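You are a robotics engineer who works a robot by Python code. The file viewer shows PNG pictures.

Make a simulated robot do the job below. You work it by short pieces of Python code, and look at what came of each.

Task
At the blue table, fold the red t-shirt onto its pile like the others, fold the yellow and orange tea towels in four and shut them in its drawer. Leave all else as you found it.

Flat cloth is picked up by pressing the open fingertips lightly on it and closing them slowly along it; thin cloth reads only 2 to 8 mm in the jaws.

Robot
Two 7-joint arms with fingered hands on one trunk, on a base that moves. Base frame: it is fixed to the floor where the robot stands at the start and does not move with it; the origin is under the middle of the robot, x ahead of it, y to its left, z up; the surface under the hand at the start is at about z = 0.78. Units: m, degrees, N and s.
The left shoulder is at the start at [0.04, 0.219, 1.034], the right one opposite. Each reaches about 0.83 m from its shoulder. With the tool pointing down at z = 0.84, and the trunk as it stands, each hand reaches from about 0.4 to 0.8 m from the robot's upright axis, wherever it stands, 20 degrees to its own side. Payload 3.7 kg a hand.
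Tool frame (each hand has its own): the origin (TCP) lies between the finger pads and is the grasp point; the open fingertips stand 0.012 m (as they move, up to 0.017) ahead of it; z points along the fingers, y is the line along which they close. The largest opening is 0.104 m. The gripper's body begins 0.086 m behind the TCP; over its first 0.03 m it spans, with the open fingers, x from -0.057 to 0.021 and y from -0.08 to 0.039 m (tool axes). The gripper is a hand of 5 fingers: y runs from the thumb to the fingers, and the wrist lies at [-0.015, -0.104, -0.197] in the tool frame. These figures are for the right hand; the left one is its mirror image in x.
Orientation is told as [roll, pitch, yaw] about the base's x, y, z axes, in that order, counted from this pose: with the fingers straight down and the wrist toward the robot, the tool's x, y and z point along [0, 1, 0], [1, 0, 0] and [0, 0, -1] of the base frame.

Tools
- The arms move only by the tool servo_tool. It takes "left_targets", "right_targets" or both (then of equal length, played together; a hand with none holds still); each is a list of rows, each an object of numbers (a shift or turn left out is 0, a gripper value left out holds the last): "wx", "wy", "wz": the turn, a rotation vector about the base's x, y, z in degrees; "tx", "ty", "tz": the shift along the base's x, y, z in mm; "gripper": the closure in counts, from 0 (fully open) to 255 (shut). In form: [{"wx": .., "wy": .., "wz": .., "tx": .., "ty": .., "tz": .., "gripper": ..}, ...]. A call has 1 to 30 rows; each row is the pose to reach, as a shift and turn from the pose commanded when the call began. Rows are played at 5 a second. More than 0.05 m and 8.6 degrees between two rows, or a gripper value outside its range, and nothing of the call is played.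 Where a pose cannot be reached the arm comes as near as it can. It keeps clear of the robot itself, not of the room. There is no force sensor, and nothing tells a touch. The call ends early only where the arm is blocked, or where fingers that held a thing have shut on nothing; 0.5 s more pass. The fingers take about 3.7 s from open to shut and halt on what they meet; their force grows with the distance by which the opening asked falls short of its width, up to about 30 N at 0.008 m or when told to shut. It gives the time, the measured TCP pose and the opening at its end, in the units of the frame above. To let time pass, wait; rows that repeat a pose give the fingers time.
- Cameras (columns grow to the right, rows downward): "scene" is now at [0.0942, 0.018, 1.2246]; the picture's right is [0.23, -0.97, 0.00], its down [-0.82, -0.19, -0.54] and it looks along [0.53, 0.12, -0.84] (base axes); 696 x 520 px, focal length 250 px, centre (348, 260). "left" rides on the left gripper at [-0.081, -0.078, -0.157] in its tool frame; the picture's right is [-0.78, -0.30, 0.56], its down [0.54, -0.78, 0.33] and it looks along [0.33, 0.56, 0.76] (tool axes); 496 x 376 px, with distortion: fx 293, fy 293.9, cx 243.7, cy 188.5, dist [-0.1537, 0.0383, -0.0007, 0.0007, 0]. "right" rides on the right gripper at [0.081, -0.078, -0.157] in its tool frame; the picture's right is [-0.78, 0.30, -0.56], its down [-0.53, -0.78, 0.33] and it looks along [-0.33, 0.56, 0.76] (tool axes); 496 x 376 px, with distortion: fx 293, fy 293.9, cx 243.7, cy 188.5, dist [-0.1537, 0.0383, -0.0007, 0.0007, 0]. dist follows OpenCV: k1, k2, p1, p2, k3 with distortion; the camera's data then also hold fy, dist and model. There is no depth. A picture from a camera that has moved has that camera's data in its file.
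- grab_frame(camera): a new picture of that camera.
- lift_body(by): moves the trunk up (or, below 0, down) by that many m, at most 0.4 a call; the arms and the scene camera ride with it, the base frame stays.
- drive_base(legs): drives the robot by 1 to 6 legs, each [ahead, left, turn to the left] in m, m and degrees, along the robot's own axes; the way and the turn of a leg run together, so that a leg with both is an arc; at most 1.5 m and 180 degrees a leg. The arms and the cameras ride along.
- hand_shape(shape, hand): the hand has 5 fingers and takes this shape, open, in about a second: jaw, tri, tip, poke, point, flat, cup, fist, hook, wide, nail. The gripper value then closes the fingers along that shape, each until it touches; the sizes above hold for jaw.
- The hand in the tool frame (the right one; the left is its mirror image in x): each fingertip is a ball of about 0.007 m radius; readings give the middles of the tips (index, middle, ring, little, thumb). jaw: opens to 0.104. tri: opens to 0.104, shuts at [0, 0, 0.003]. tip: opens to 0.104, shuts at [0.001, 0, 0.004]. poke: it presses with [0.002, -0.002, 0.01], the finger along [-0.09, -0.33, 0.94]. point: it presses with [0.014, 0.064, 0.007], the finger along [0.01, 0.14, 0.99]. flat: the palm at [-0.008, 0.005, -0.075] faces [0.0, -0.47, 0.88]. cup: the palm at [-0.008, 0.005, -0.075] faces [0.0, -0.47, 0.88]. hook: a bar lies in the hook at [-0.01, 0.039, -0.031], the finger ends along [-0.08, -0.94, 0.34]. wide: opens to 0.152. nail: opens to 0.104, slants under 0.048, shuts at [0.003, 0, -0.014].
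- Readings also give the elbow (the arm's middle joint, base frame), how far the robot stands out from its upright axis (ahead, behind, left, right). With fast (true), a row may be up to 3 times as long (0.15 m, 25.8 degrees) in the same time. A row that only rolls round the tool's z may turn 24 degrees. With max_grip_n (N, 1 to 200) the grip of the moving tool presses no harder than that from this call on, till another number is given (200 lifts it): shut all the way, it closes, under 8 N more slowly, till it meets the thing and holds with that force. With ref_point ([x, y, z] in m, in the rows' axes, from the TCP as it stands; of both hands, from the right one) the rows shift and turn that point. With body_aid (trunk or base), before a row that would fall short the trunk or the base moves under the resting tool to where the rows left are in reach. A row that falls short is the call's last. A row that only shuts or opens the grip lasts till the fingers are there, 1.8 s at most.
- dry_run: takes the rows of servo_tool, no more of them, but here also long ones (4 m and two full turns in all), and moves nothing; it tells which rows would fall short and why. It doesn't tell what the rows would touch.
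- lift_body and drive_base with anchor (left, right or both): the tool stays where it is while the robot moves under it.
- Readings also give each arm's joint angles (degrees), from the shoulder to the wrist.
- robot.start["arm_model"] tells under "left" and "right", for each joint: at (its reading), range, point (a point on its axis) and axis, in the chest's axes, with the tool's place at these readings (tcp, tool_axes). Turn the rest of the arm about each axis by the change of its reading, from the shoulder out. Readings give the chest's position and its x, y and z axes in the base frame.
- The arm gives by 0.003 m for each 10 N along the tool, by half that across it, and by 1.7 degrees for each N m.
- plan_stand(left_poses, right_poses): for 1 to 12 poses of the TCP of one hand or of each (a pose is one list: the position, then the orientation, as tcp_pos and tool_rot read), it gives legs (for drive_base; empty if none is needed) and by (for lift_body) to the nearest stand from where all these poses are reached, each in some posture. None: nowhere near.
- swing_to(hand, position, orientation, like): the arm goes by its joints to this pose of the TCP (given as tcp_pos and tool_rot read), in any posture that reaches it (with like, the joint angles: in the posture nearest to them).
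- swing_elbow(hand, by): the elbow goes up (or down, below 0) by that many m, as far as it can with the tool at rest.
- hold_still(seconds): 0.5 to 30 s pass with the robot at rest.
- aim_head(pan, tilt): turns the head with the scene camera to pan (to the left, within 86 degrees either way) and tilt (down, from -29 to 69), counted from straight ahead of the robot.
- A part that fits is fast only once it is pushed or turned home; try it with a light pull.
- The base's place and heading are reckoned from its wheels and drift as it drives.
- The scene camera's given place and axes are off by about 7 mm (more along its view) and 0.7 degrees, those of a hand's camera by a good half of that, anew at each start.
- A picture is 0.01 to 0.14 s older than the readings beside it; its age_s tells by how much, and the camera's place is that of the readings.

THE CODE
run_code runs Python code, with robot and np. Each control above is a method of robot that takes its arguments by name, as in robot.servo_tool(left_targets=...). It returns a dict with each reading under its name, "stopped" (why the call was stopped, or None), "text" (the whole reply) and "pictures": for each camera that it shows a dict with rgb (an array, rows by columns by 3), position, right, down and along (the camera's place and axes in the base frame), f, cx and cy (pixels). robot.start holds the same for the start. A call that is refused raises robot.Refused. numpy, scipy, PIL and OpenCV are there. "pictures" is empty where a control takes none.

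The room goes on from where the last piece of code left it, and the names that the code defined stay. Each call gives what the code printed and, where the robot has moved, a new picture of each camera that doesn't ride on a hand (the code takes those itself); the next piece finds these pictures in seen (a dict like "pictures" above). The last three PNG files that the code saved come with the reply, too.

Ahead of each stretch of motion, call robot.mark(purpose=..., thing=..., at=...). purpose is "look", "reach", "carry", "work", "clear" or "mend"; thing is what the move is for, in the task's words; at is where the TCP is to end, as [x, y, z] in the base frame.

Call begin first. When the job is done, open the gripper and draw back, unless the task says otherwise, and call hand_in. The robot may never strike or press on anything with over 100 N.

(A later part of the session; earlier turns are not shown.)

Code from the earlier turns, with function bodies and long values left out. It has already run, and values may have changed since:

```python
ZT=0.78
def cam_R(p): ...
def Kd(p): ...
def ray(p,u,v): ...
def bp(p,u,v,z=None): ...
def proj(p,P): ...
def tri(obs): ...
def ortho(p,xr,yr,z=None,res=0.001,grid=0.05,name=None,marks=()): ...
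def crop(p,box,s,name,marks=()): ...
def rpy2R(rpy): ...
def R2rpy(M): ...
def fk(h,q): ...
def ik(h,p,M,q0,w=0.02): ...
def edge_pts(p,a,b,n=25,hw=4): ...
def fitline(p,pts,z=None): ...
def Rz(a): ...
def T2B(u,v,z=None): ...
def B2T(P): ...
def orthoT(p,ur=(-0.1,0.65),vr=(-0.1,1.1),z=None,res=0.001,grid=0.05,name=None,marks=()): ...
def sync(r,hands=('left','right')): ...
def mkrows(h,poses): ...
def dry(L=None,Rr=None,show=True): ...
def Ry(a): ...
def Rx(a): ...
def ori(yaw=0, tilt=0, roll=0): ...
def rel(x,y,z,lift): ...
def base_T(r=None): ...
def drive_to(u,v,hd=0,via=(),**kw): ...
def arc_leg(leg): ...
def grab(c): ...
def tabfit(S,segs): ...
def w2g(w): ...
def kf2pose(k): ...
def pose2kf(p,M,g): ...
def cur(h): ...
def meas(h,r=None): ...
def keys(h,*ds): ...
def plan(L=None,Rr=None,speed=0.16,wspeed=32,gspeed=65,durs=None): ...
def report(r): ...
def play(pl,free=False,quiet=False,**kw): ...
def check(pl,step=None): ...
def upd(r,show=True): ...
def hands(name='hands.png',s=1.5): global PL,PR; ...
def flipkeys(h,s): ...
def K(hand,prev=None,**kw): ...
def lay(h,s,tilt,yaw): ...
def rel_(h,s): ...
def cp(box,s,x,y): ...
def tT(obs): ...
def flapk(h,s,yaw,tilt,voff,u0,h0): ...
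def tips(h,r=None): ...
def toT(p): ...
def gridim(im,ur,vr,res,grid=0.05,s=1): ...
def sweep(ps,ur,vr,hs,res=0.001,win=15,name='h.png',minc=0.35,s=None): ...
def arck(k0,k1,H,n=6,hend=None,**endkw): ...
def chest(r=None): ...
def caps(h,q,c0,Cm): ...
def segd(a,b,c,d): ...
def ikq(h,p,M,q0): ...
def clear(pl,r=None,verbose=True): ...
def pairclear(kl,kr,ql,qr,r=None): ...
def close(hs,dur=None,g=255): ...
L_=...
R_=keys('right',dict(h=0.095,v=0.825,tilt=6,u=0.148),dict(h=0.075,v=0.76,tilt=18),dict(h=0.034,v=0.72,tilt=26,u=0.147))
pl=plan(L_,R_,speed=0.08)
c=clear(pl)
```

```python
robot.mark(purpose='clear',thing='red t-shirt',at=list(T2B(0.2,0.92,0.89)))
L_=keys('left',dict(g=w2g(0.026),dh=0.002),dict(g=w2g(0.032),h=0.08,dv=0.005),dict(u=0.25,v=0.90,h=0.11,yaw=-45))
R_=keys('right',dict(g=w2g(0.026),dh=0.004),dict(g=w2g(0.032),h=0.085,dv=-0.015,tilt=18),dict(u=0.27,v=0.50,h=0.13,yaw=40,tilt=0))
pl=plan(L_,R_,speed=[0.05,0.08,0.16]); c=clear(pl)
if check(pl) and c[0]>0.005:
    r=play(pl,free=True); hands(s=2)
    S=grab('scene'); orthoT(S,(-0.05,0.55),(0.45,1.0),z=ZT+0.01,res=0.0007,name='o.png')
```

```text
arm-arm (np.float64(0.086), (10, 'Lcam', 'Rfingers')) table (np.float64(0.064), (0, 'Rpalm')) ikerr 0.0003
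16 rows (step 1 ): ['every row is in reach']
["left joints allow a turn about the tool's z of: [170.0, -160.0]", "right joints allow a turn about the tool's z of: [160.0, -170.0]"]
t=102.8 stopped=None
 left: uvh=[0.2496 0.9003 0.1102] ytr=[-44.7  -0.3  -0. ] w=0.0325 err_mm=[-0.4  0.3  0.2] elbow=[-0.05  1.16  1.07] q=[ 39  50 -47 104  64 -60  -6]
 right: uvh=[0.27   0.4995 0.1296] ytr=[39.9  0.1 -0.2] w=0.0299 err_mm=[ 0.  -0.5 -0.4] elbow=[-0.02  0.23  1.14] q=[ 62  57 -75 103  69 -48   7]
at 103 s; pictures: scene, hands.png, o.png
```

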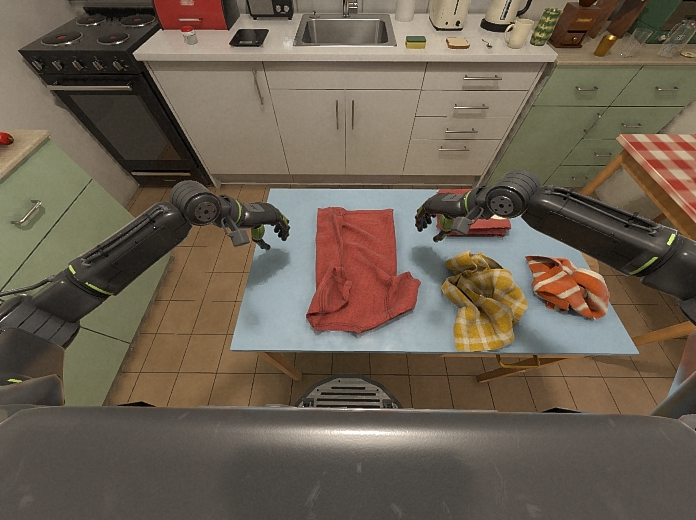

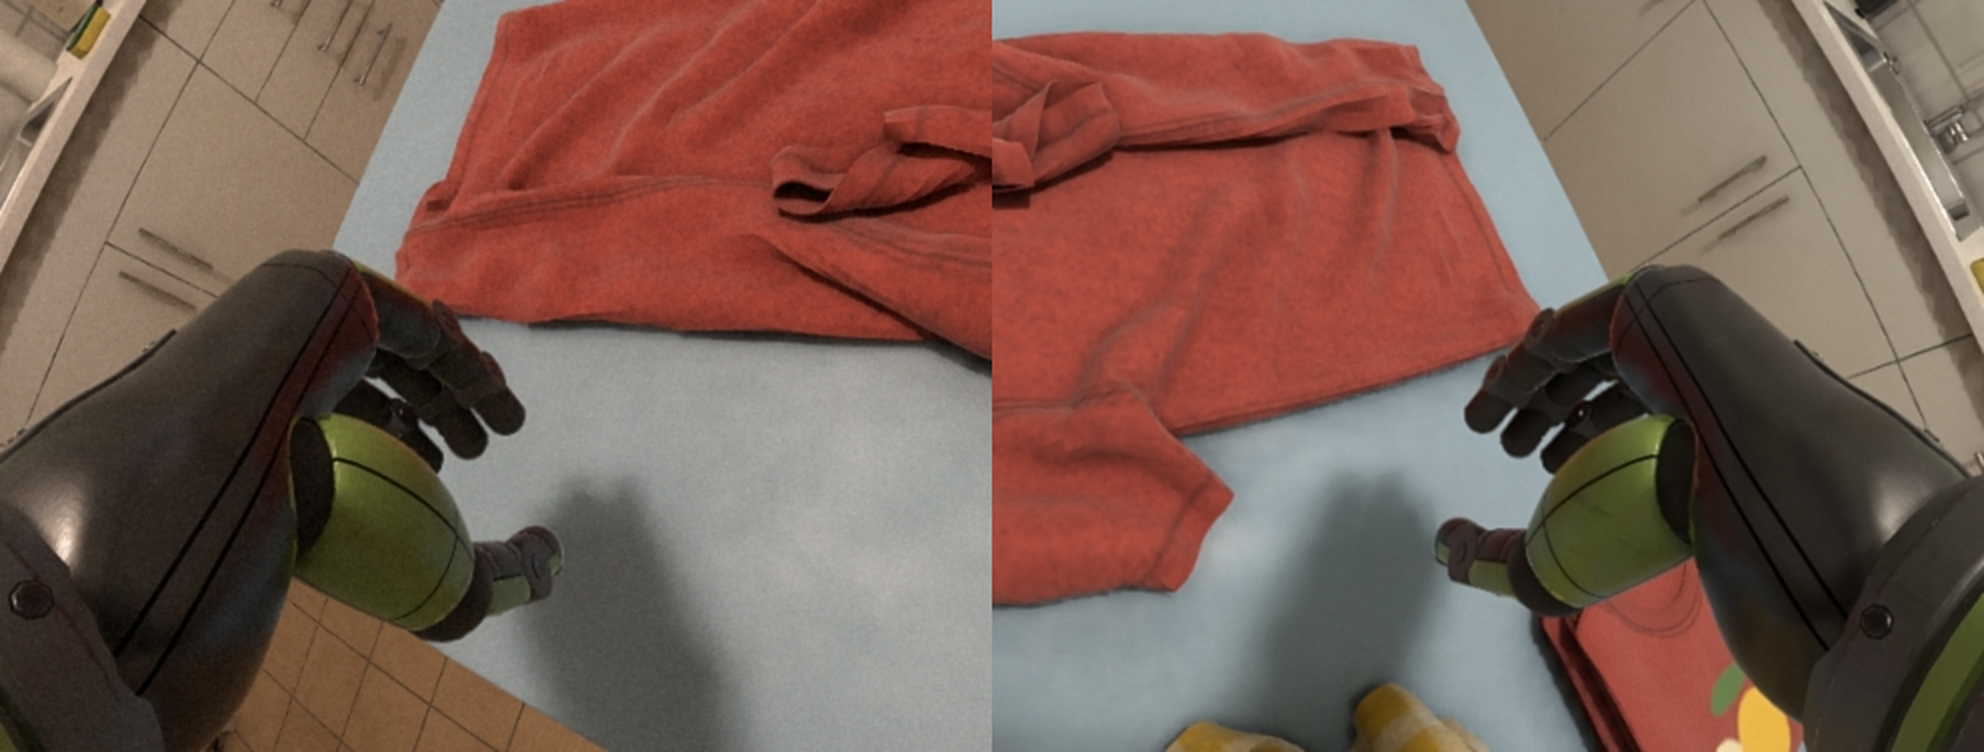

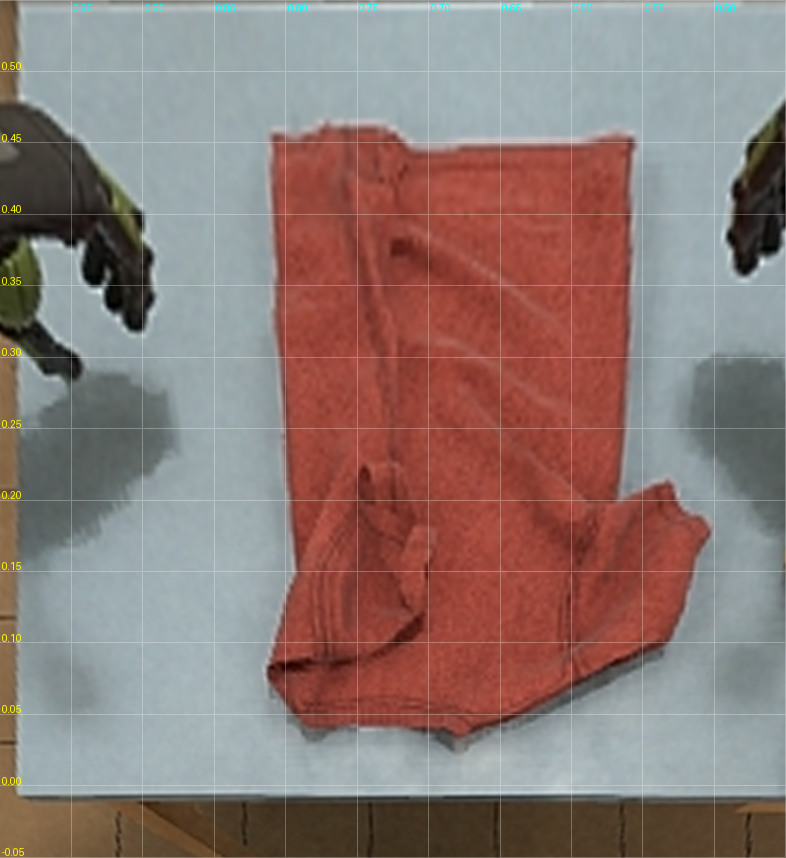

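```python
crop(S,(295,195,435,345),7,'c3.png')
print('cuff low end',tT([(PL,775/2,160/2),(PR,(1102-992)/2,84/2)]))
print('cuff',tT([(PL,885/2,112/2),(PR,(1030-992)/2,178/2)]))
orthoT(PR,(0.08,0.52),(0.45,0.85),z=ZT+0.008,res=0.0006,name='or.png')
orthoT(PL,(0.08,0.52),(0.5,0.9),z=ZT+0.012,res=0.0006,name='ol.png')
```

```text
cuff low end (array([0.2171, 0.7298, 0.0466]), array([0.006, 0.006]))
cuff (array([0.1788, 0.693 , 0.0307]), array([0.0063, 0.0063]))
at 103 s; pictures: c3.png, or.png, ol.png
```

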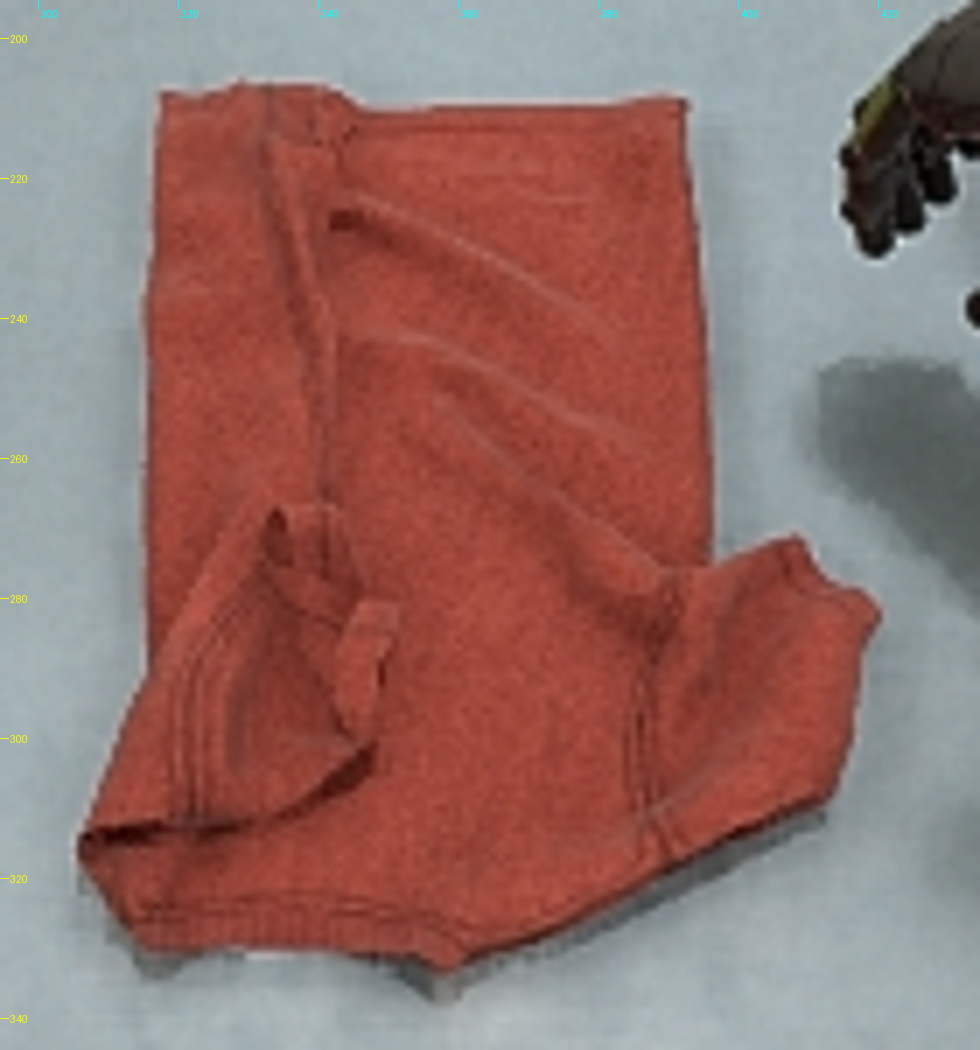

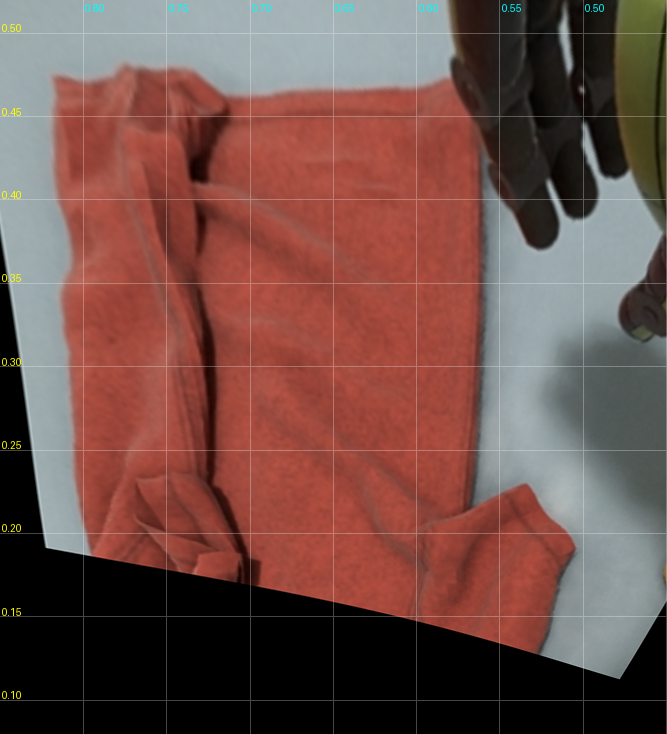

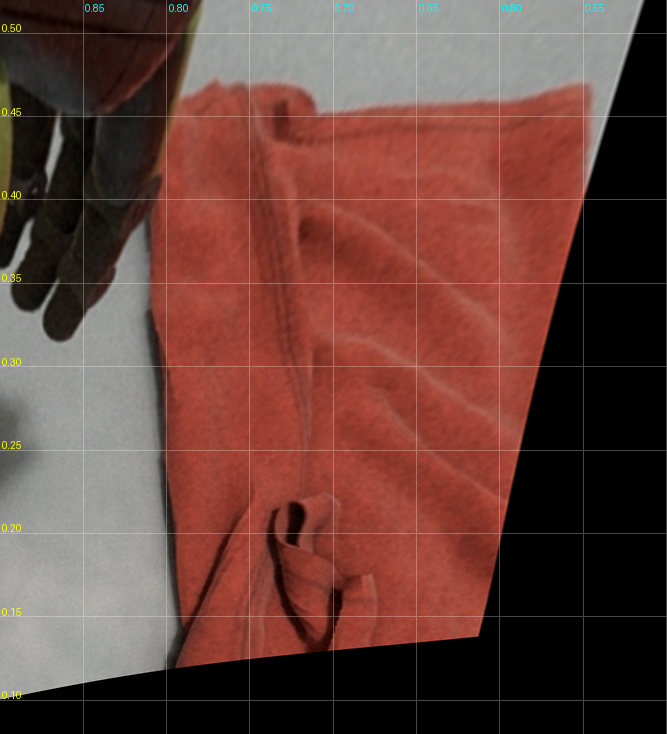

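```python
robot.mark(purpose='work',thing='red t-shirt (smooth the folded-in sleeve)',at=list(T2B(0.152,0.665,0.804)))
L_=keys('left',dict(u=0.185,v=0.80,h=0.052,yaw=-72,tilt=-8,roll=0,g=w2g(0.026)),dict(u=0.18,v=0.752,h=0.036,yaw=-80),dict(u=0.167,v=0.705,h=0.03,yaw=-83),dict(u=0.152,v=0.662,h=0.025),dict(u=0.16,v=0.615,h=0.06,tilt=-4,g=w2g(0.028)))
R_=keys('right',dict(u=0.38,v=0.54,h=0.09,yaw=25,tilt=0,roll=0,g=w2g(0.036)),dict(u=0.41,v=0.558,h=0.07,yaw=22),dict(u=0.425,v=0.568,h=0.058,yaw=20),dict(u=0.43,v=0.571,h=0.052),dict(u=0.432,v=0.572,h=0.05))
pl=plan(L_,R_,speed=[0.14,0.06,0.05,0.05,0.08]); c=clear(pl)
if check(pl) and c[0]>0.005:
    r=play(pl,free=True); hands(s=2)
    orthoT(PL,(0.03,0.28),(0.44,0.68),z=ZT+0.012,res=0.0005,name='ol.png');orthoT(PR,(0.28,0.52),(0.5,0.8),z=ZT+0.006,res=0.0005,name='or.png')
```

```text
arm-arm (np.float64(0.081), (22, 'Lpalm', 'Rcam')) table (np.float64(0.065), (18, 'Lpalm')) ikerr 0.0003
23 rows (step 1 ): ['every row is in reach']
["left joints allow a turn about the tool's z of: [90.0, -100.0]", "right joints allow a turn about the tool's z of: [70.0, -30.0]"]
t=107.9 stopped=None
 left: uvh=[0.1607 0.6134 0.0595] ytr=[-83.2  -4.   -0.2] w=0.0270 err_mm=[ 0.7 -1.6 -0.5] elbow=[0.03 0.97 1.01] q=[ 46  12 -67  92  56 -68 -18]
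 right: uvh=[0.4324 0.5716 0.0498] ytr=[20.1 -0.1  0.3] w=0.0345 err_mm=[ 0.4 -0.4 -0.2] elbow=[0.08 0.39 1.1 ] q=[ 64  21 -76  52  58 -42  16]
at 108 s; pictures: scene, hands.png, ol.png, or.png
```

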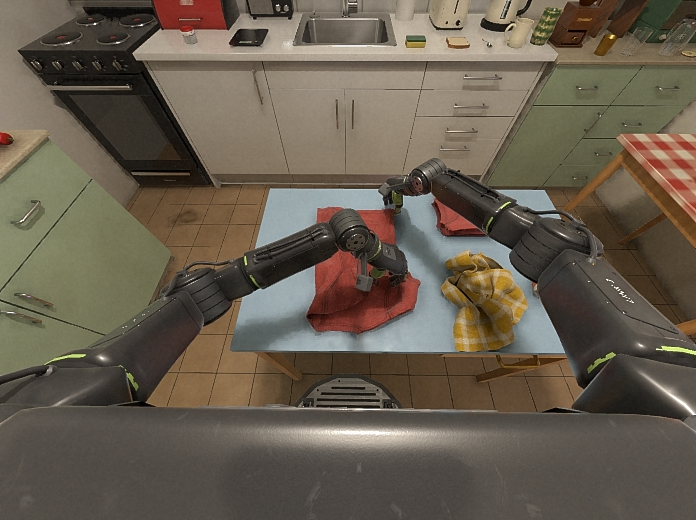

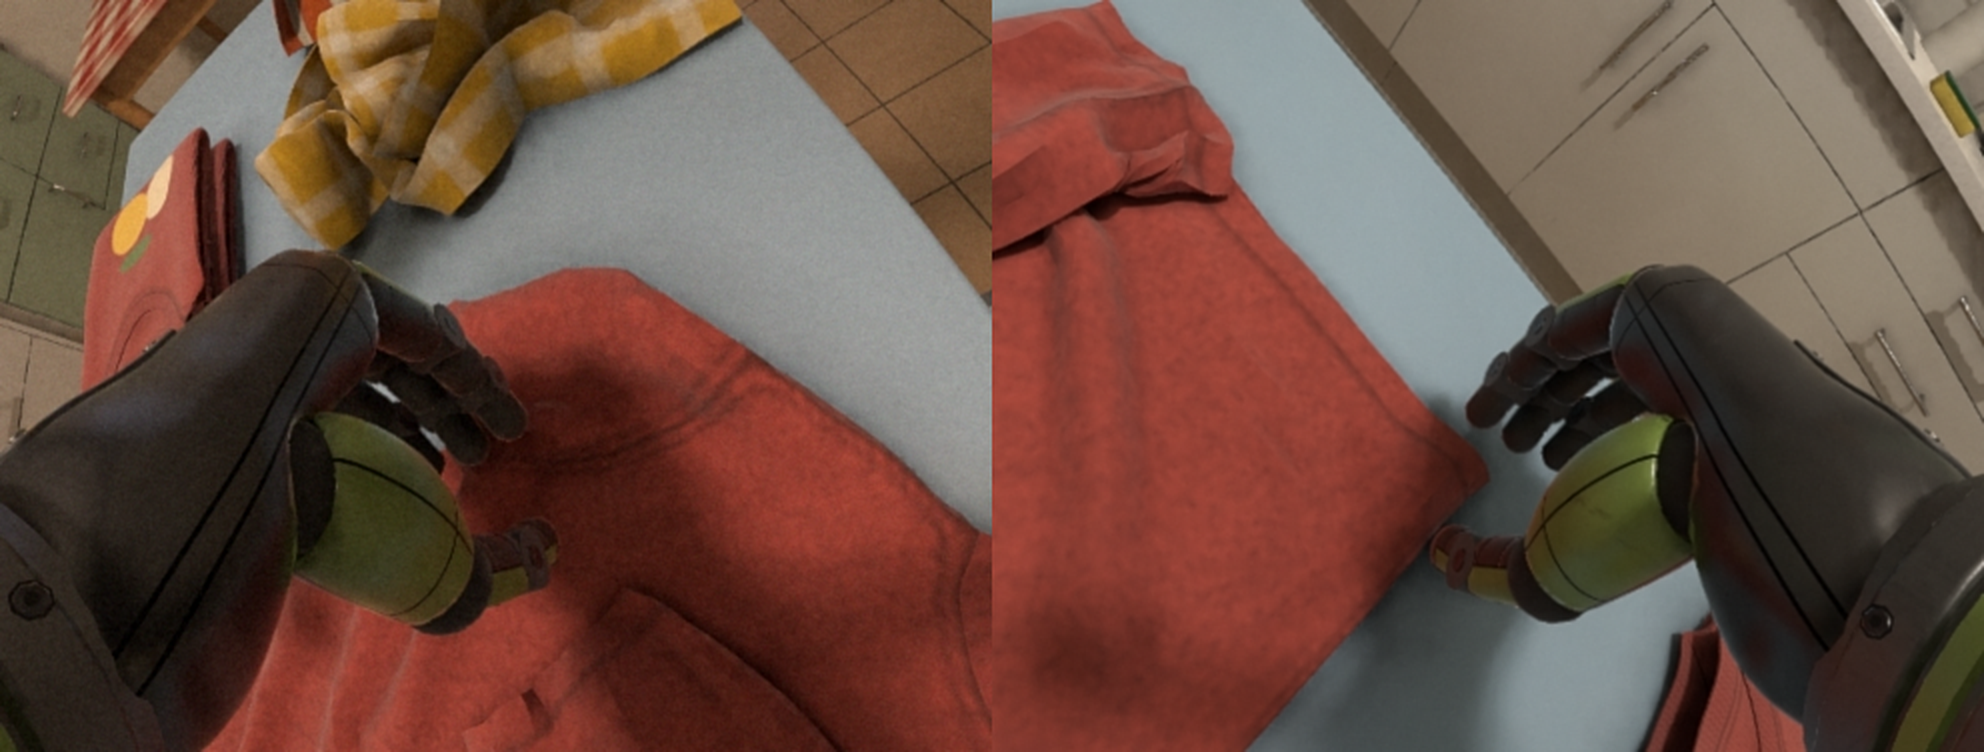

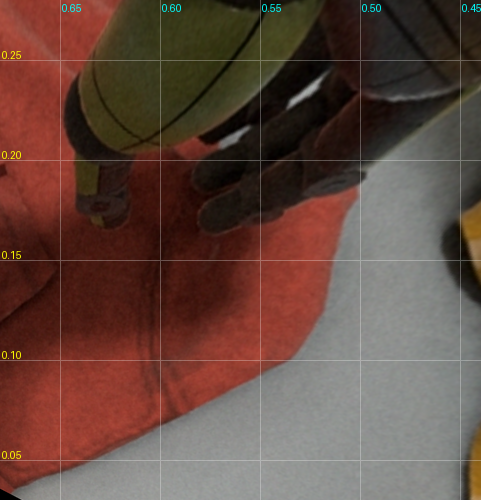

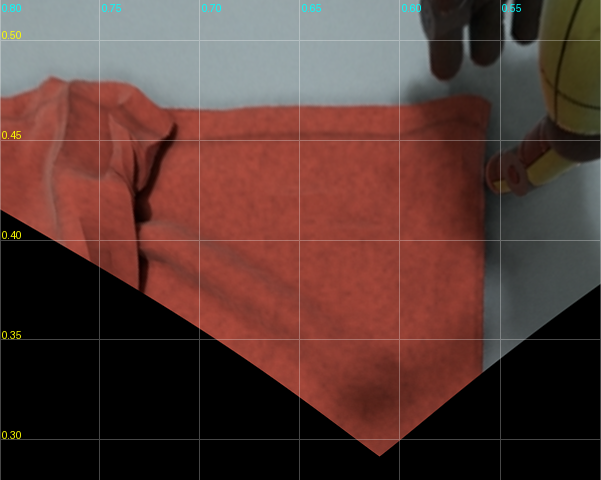

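```python
robot.mark(purpose='reach',thing='red t-shirt (right hem corner and sleeve)',at=list(T2B(0.172,0.518,0.791)))
L_=keys('left',dict(u=0.172,v=0.522,h=0.047,yaw=-80,tilt=-4,g=w2g(0.029)),dict(v=0.518,h=0.0112))
R_=keys('right',dict(u=0.434,v=0.574,h=0.04),dict(u=0.435,v=0.575,h=0.011))
pl=plan(L_,R_,speed=[0.12,0.04]); c=clear(pl)
if check(pl) and c[0]>0.005:
    r=play(pl); hands('h1.png',s=2)
    el=meas('left')[2]-cur('left')[2]; er=meas('right')[2]-cur('right')[2]
    if el>0.0012 and er>0.0012:
        r=close(['left','right']); hands(s=2)
```

```text
arm-arm (np.float64(0.037), (4, 'Lpalm', 'Rfore')) table (np.float64(0.051), (8, 'Rpalm')) ikerr 0.0002
9 rows (step 1 ): ['every row is in reach']
["left joints allow a turn about the tool's z of: [40.0, -70.0]", "right joints allow a turn about the tool's z of: [60.0, 0.0]"]
t=110.2 stopped=None
 left: uvh=[0.1715 0.5172 0.0152] ytr=[-80.   -3.6   0.1] w=0.0296 err_mm=[-0.5 -0.8  4. ] elbow=[0.06 0.88 1.04] q=[ 54  -4 -83  68  59 -52 -11]
 right: uvh=[0.4352 0.5757 0.0144] ytr=[20.1  0.2  0.3] w=0.0354 err_mm=[0.2 0.7 3.4] elbow=[0.08 0.42 1.08] q=[ 62  16 -76  43  60 -37  11]
["left joints allow a turn about the tool's z of: [40.0, -70.0]", "right joints allow a turn about the tool's z of: [60.0, 0.0]"]
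t=112.9 stopped=None
 left: uvh=[0.1721 0.5177 0.0144] ytr=[-80.   -3.7   0.1] w=0.0026 err_mm=[ 0.1 -0.3  3.2] elbow=[0.06 0.88 1.04] q=[ 54  -4 -83  68  59 -52 -11]
 right: uvh=[0.436  0.5745 0.014 ] ytr=[20.1  0.2  0.3] w=0.0035 err_mm=[ 1.  -0.5  3. ] elbow=[0.08 0.42 1.08] q=[ 62  16 -76  42  60 -37  10]
left [[-7.8, 6.6, 3.8], [10.5, 11.4, 3.7], [28.3, 4.8, -0.4], [2.9, 3.0, -1.9]]
right [[8.1, 10.3, 3.8], [-11.5, 9.0, 3.7], [-28.3, 4.5, 0.1], [0.9, 1.8, -1.6]]
at 113 s; pictures: scene, h1.png, hands.png
```

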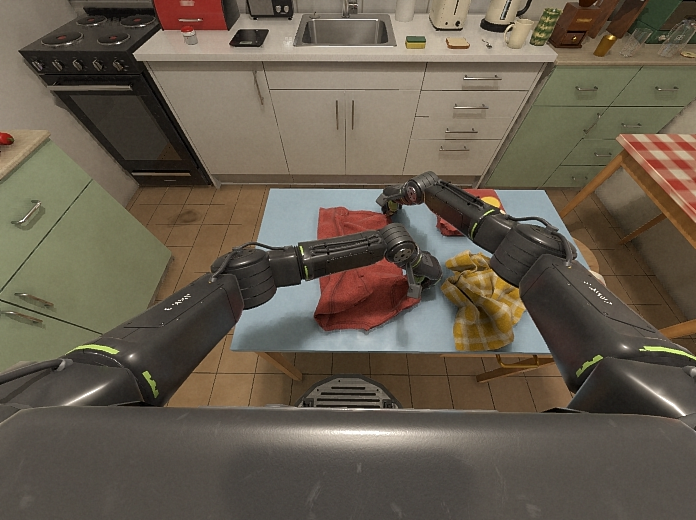

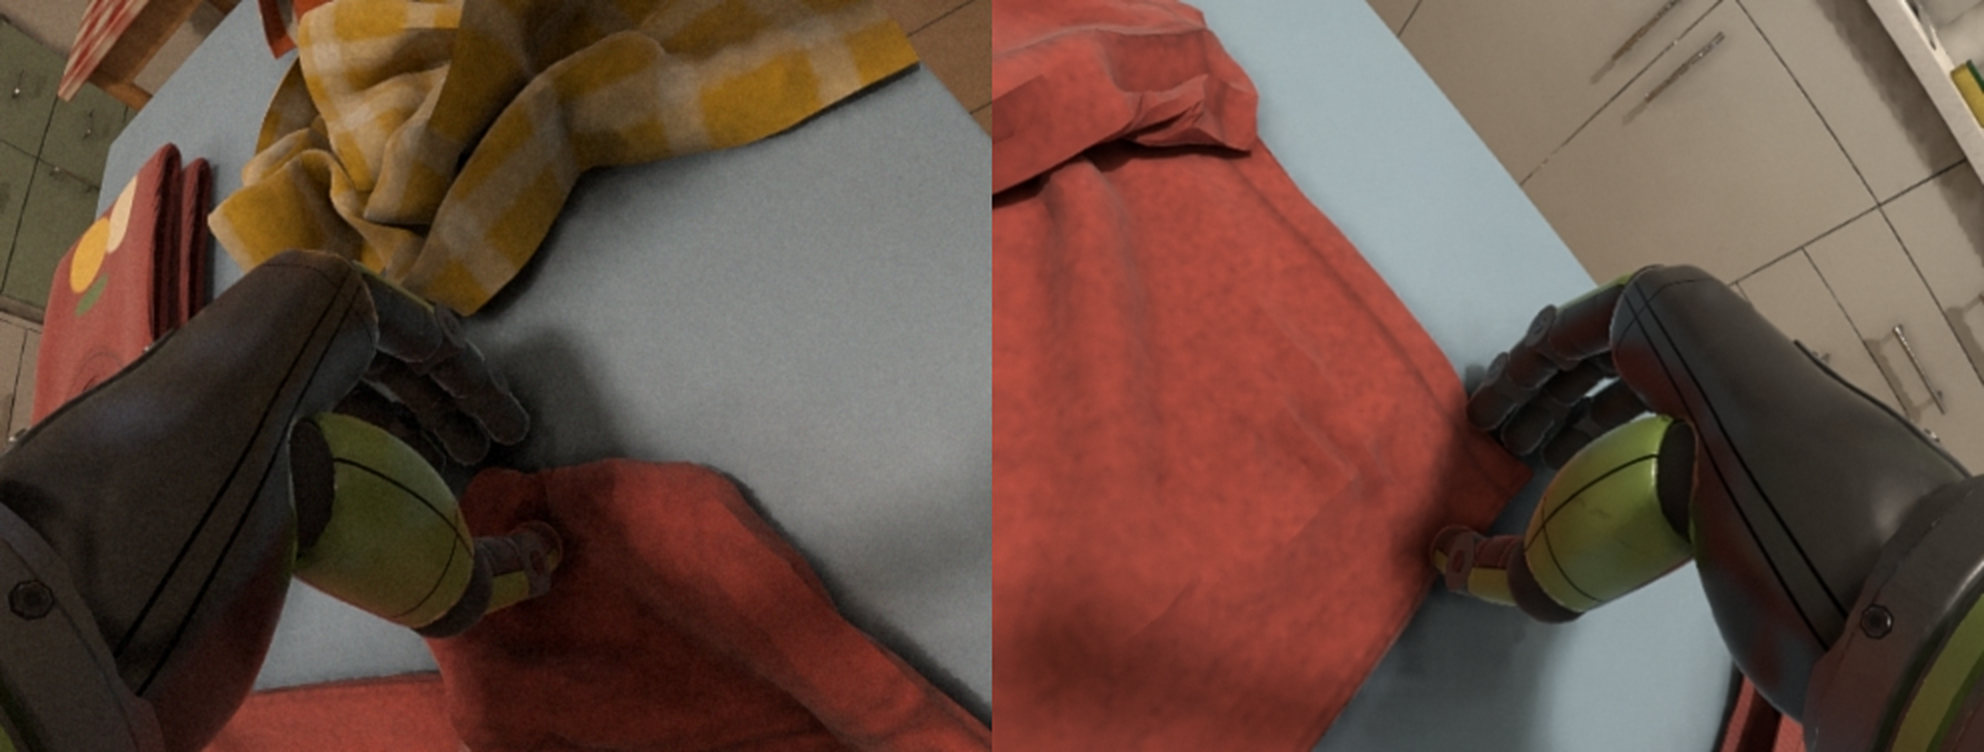

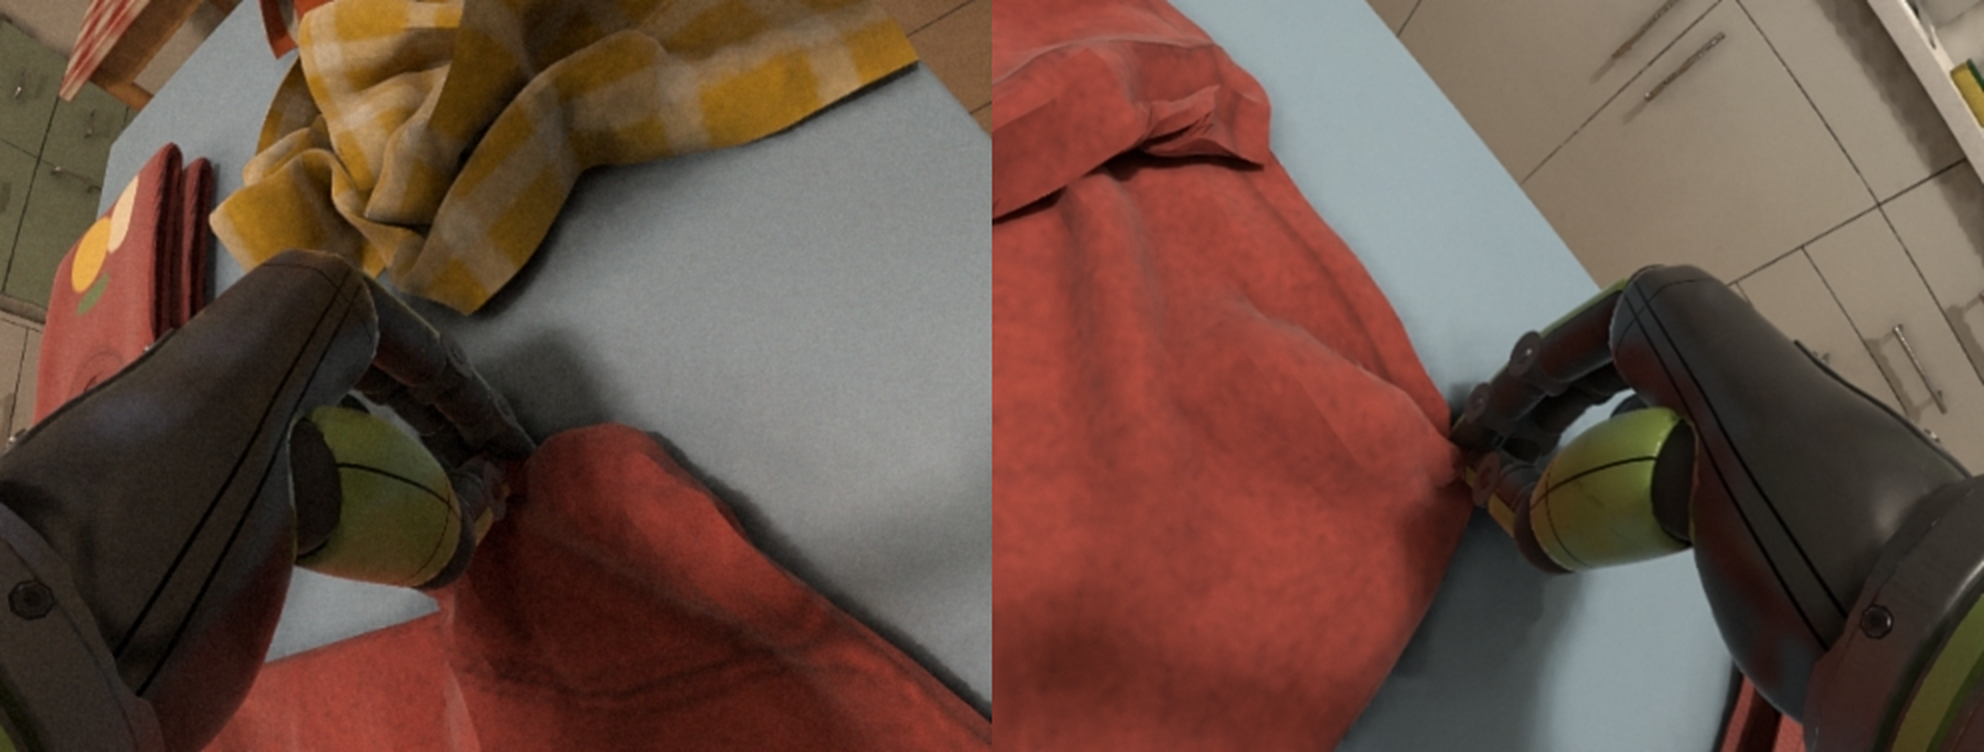

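```python
S=grab('scene'); orthoT(S,(-0.05,0.55),(0.45,1.0),z=ZT+0.01,res=0.0007,name='o.png')
```

```text
at 113 s; pictures: o.png
```

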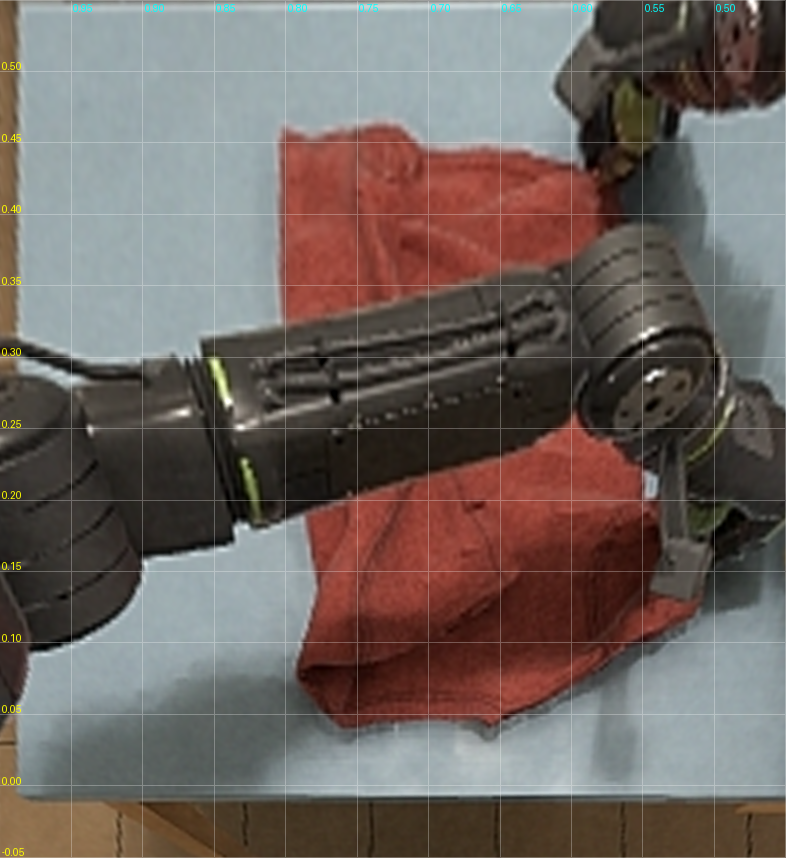

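```python
robot.mark(purpose='work',thing='red t-shirt (fold the right side in)',at=list(T2B(0.16,0.695,0.817)))
L_=keys('left',dict(h=0.045,v=0.522,tilt=0),dict(h=0.085,v=0.552,u=0.168,tilt=4),dict(h=0.102,v=0.605,u=0.165,tilt=10),dict(h=0.08,v=0.662,u=0.162,tilt=18),dict(h=0.038,v=0.693,u=0.16,tilt=25))
R_=keys('right',dict(h=0.035,v=0.578),dict(h=0.062,v=0.60,u=0.437),dict(h=0.075,v=0.637,u=0.439,yaw=15),dict(h=0.06,v=0.68,u=0.441,yaw=12),dict(h=0.03,v=0.703,u=0.443,yaw=10))
pl=plan(L_,R_,speed=0.08); c=clear(pl)
if check(pl) and c[0]>0.005:
    r=play(pl,free=True); hands(s=2)
    S=grab('scene'); orthoT(S,(-0.05,0.55),(0.45,1.0),z=ZT+0.01,res=0.0007,name='o.png')
```

```text
arm-arm (np.float64(0.04), (0, 'Lpalm', 'Rfore')) table (np.float64(0.061), (0, 'Rpalm')) ikerr 0.0003
16 rows (step 1 ): ['every row is in reach']
["left joints allow a turn about the tool's z of: [250.0, -10.0]", "right joints allow a turn about the tool's z of: [10.0, -10.0]"]
t=117.8 stopped=None
 left: uvh=[0.1602 0.6935 0.0382] ytr=[-79.6  25.3  -0.1] w=0.0006 err_mm=[0.2 0.5 0.2] elbow=[-0.03  1.1   1.02] q=[ 38  38 -71  97  97 -28 -57]
 right: uvh=[0.4426 0.7037 0.0305] ytr=[9.9 0.1 0.1] w=0.0026 err_mm=[-0.4  0.7  0.5] elbow=[0.09 0.53 1.1 ] q=[ 66  -6 -79  26  46 -41  34]
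at 118 s; pictures: scene, hands.png, o.png
```

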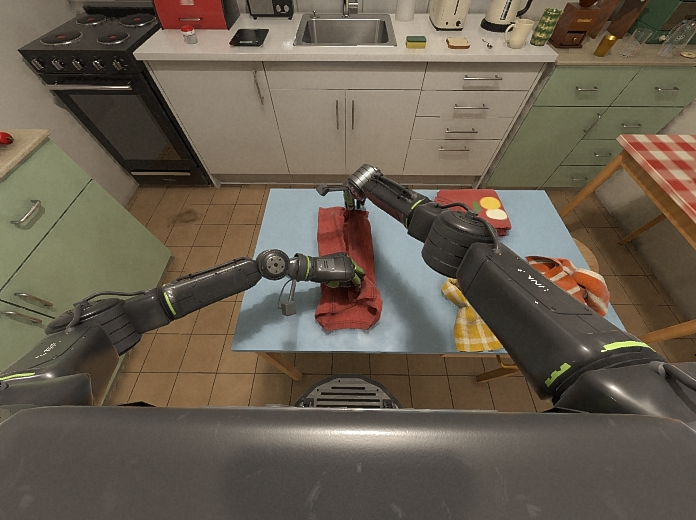

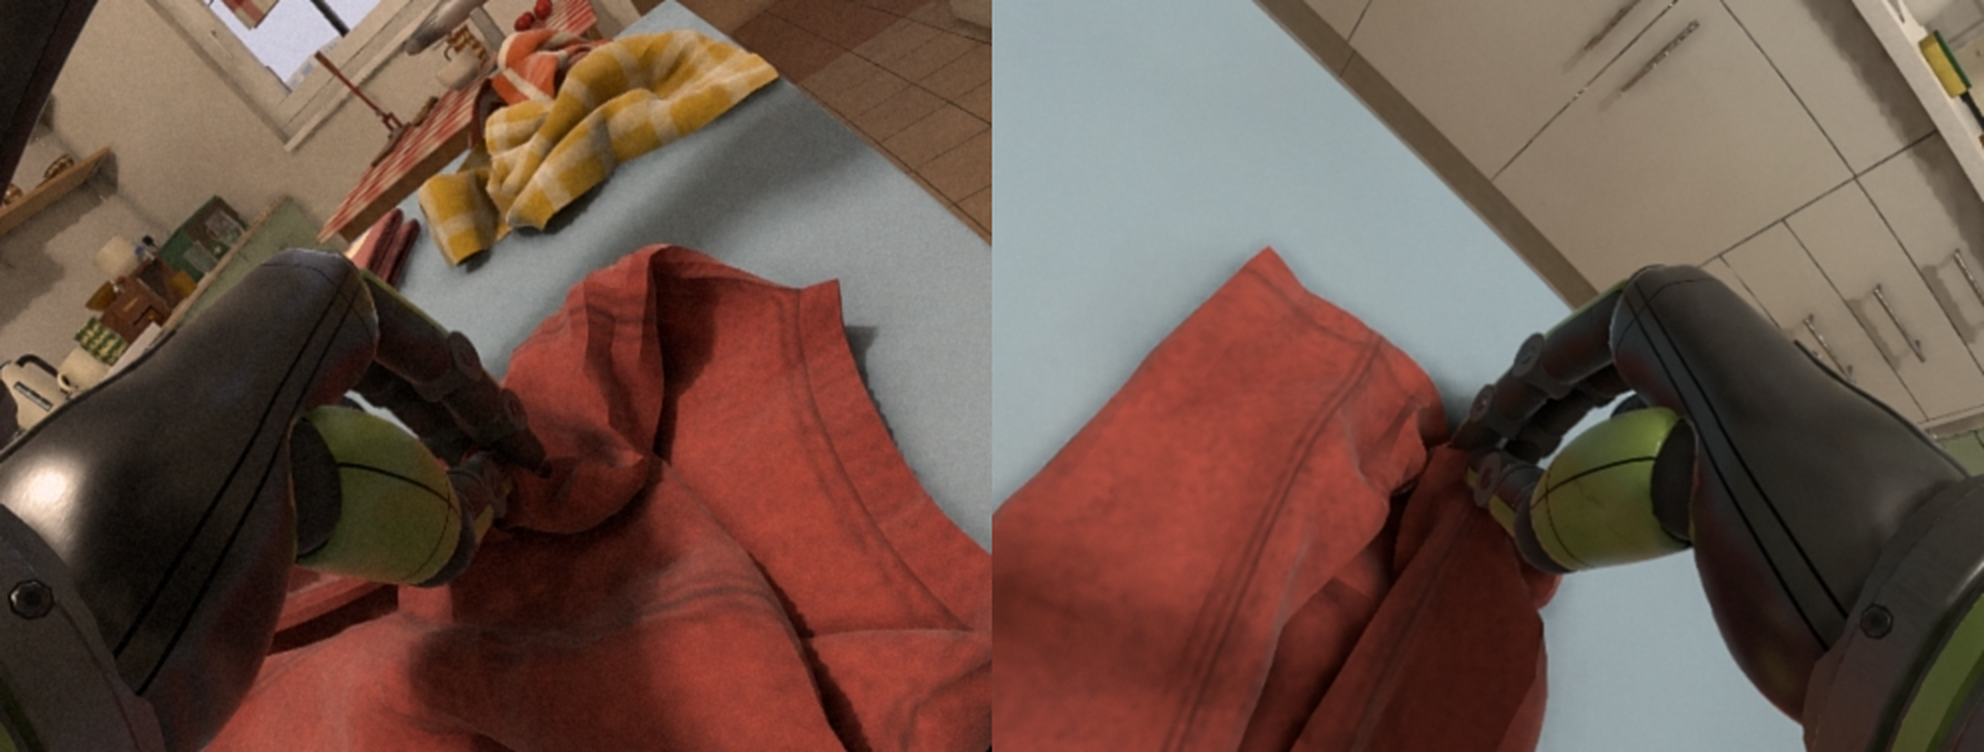

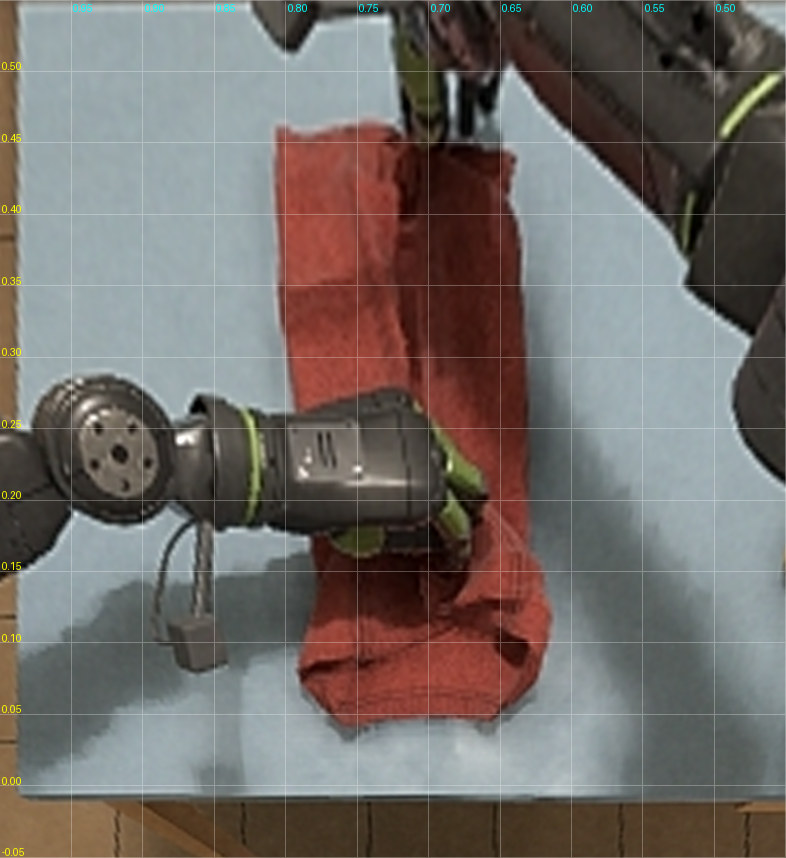

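```python
robot.mark(purpose='clear',thing='red t-shirt',at=list(T2B(0.14,0.9,0.88)))
L_=keys('left',dict(g=w2g(0.024),h=0.042,tilt=15),dict(g=w2g(0.028),v=0.725,u=0.156,h=0.039,tilt=0),dict(v=0.775,u=0.15,h=0.038,tilt=-6),dict(v=0.82,h=0.07),dict(u=0.14,v=0.90,h=0.10,yaw=-50,tilt=0))
R_=keys('right',dict(g=w2g(0.024),dh=0.003),dict(g=w2g(0.03),h=0.06),dict(u=0.41,v=0.66,h=0.10,yaw=20),dict(u=0.33,v=0.58,h=0.12,yaw=30),dict(u=0.22,v=0.52,h=0.12,yaw=40))
pl=plan(L_,R_,speed=[0.05,0.06,0.08,0.14,0.15]); c=clear(pl)
if check(pl) and c[0]>0.005:
    r=play(pl,free=True); hands(s=2)
    S=grab('scene'); orthoT(S,(-0.05,0.55),(0.45,1.0),z=ZT+0.015,res=0.0007,name='o.png')
```

```text
arm-arm (np.float64(0.087), (5, 'Lpalm', 'Rwrist')) table (np.float64(0.069), (0, 'Lpalm')) ikerr 0.0003
23 rows (step 1 ): ['every row is in reach']
["left joints allow a turn about the tool's z of: [200.0, -90.0]", "right joints allow a turn about the tool's z of: [140.0, -180.0]"]
t=123.5 stopped=None
 left: uvh=[0.1387 0.9007 0.1005] ytr=[-50.5  -0.3  -0.3] w=0.0278 err_mm=[-1.3  0.7  0.5] elbow=[-0.1   1.21  1.14] q=[ 50  70 -75 124  62 -42   6]
 right: uvh=[0.22   0.5205 0.1197] ytr=[39.9 -0.   0.1] w=0.0304 err_mm=[-0.   0.5 -0.3] elbow=[-0.04  0.22  1.14] q=[ 60  60 -78 114  59 -47  19]
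at 124 s; pictures: scene, hands.png, o.png
```

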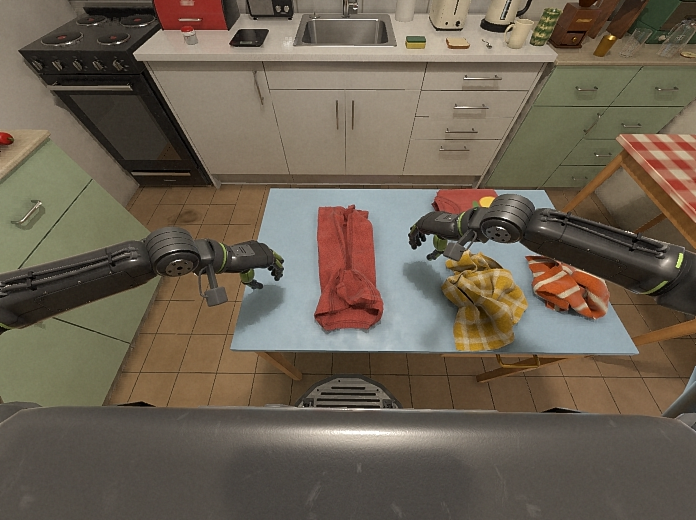

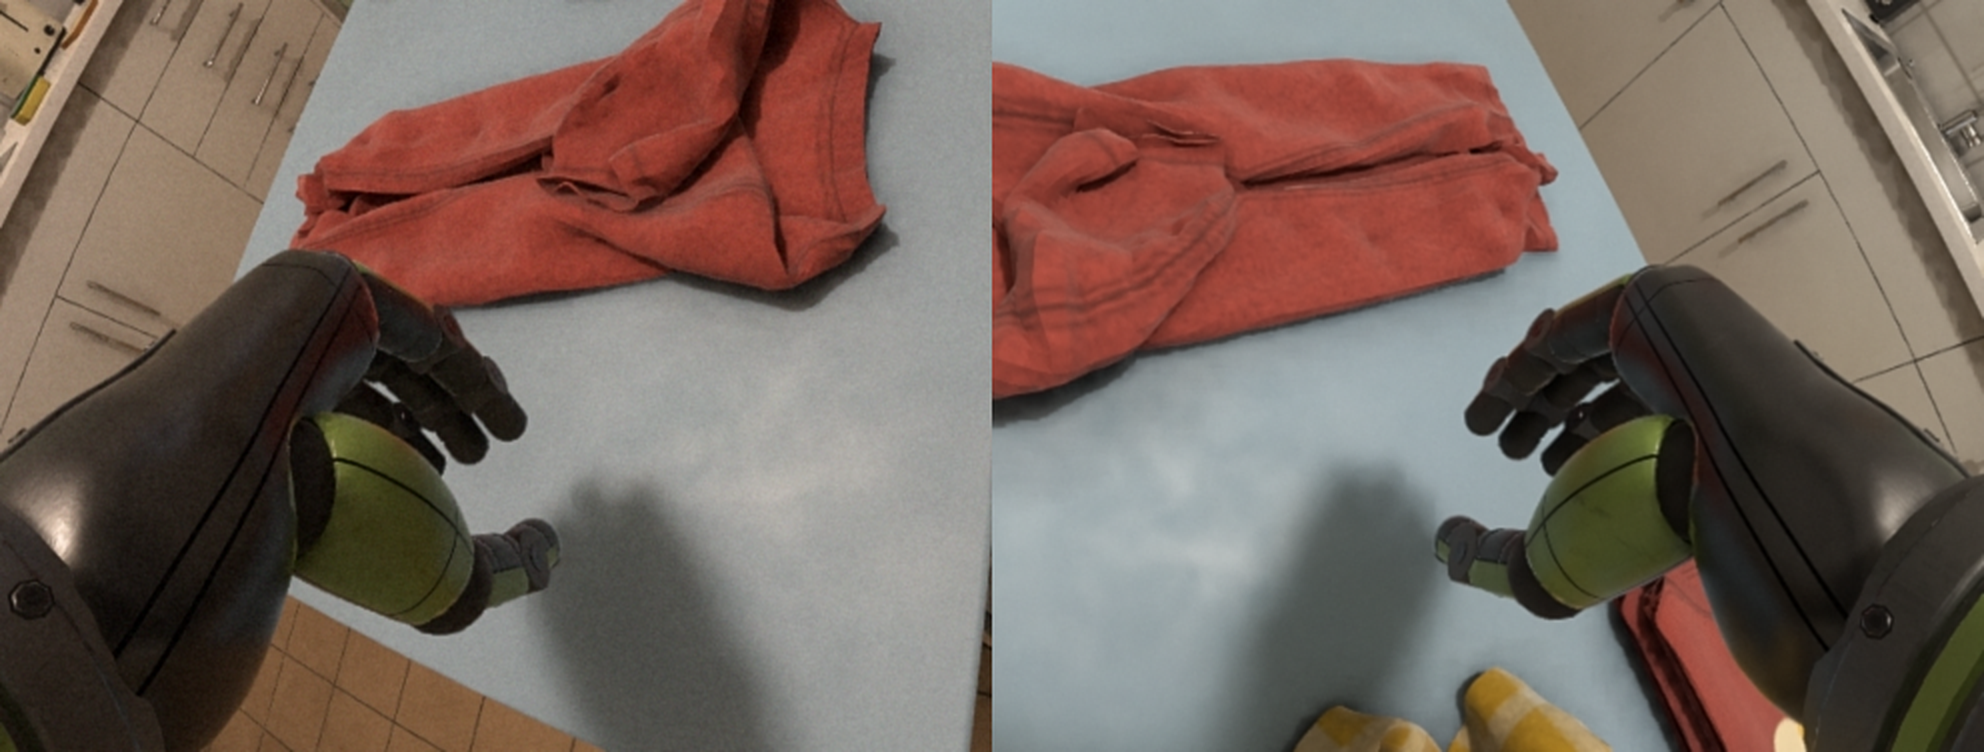

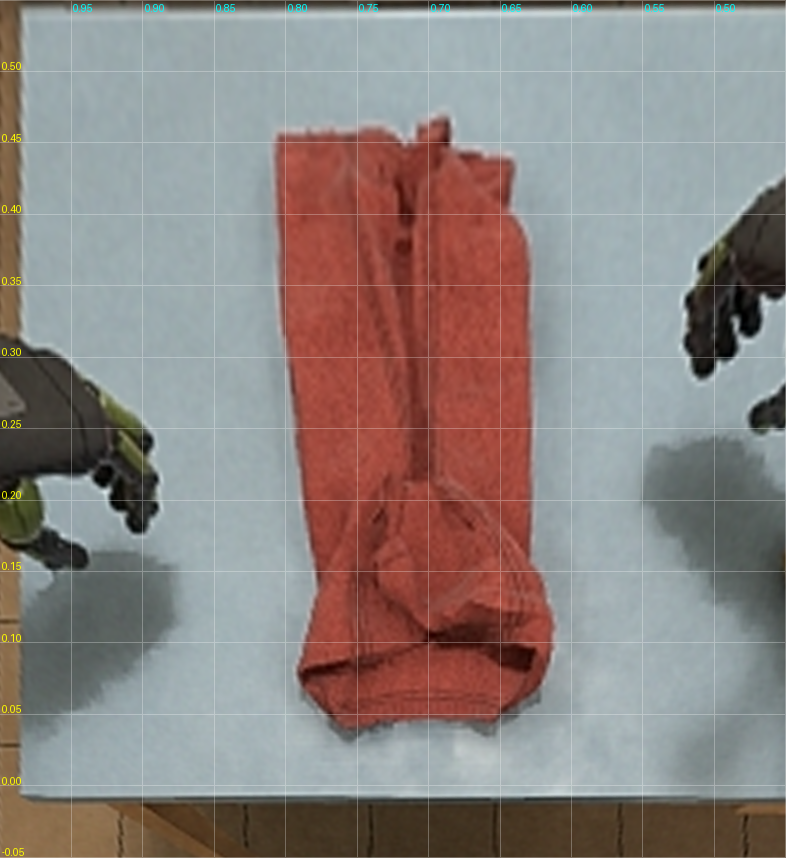

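```python
crop(S,(305,195,395,340),7,'c3.png'); crop(PL,(250,0,460,170),6,'c1.png'); crop(PR,(0,20,170,220),6,'c2.png')
```

```text
at 124 s; pictures: c3.png, c1.png, c2.png
```

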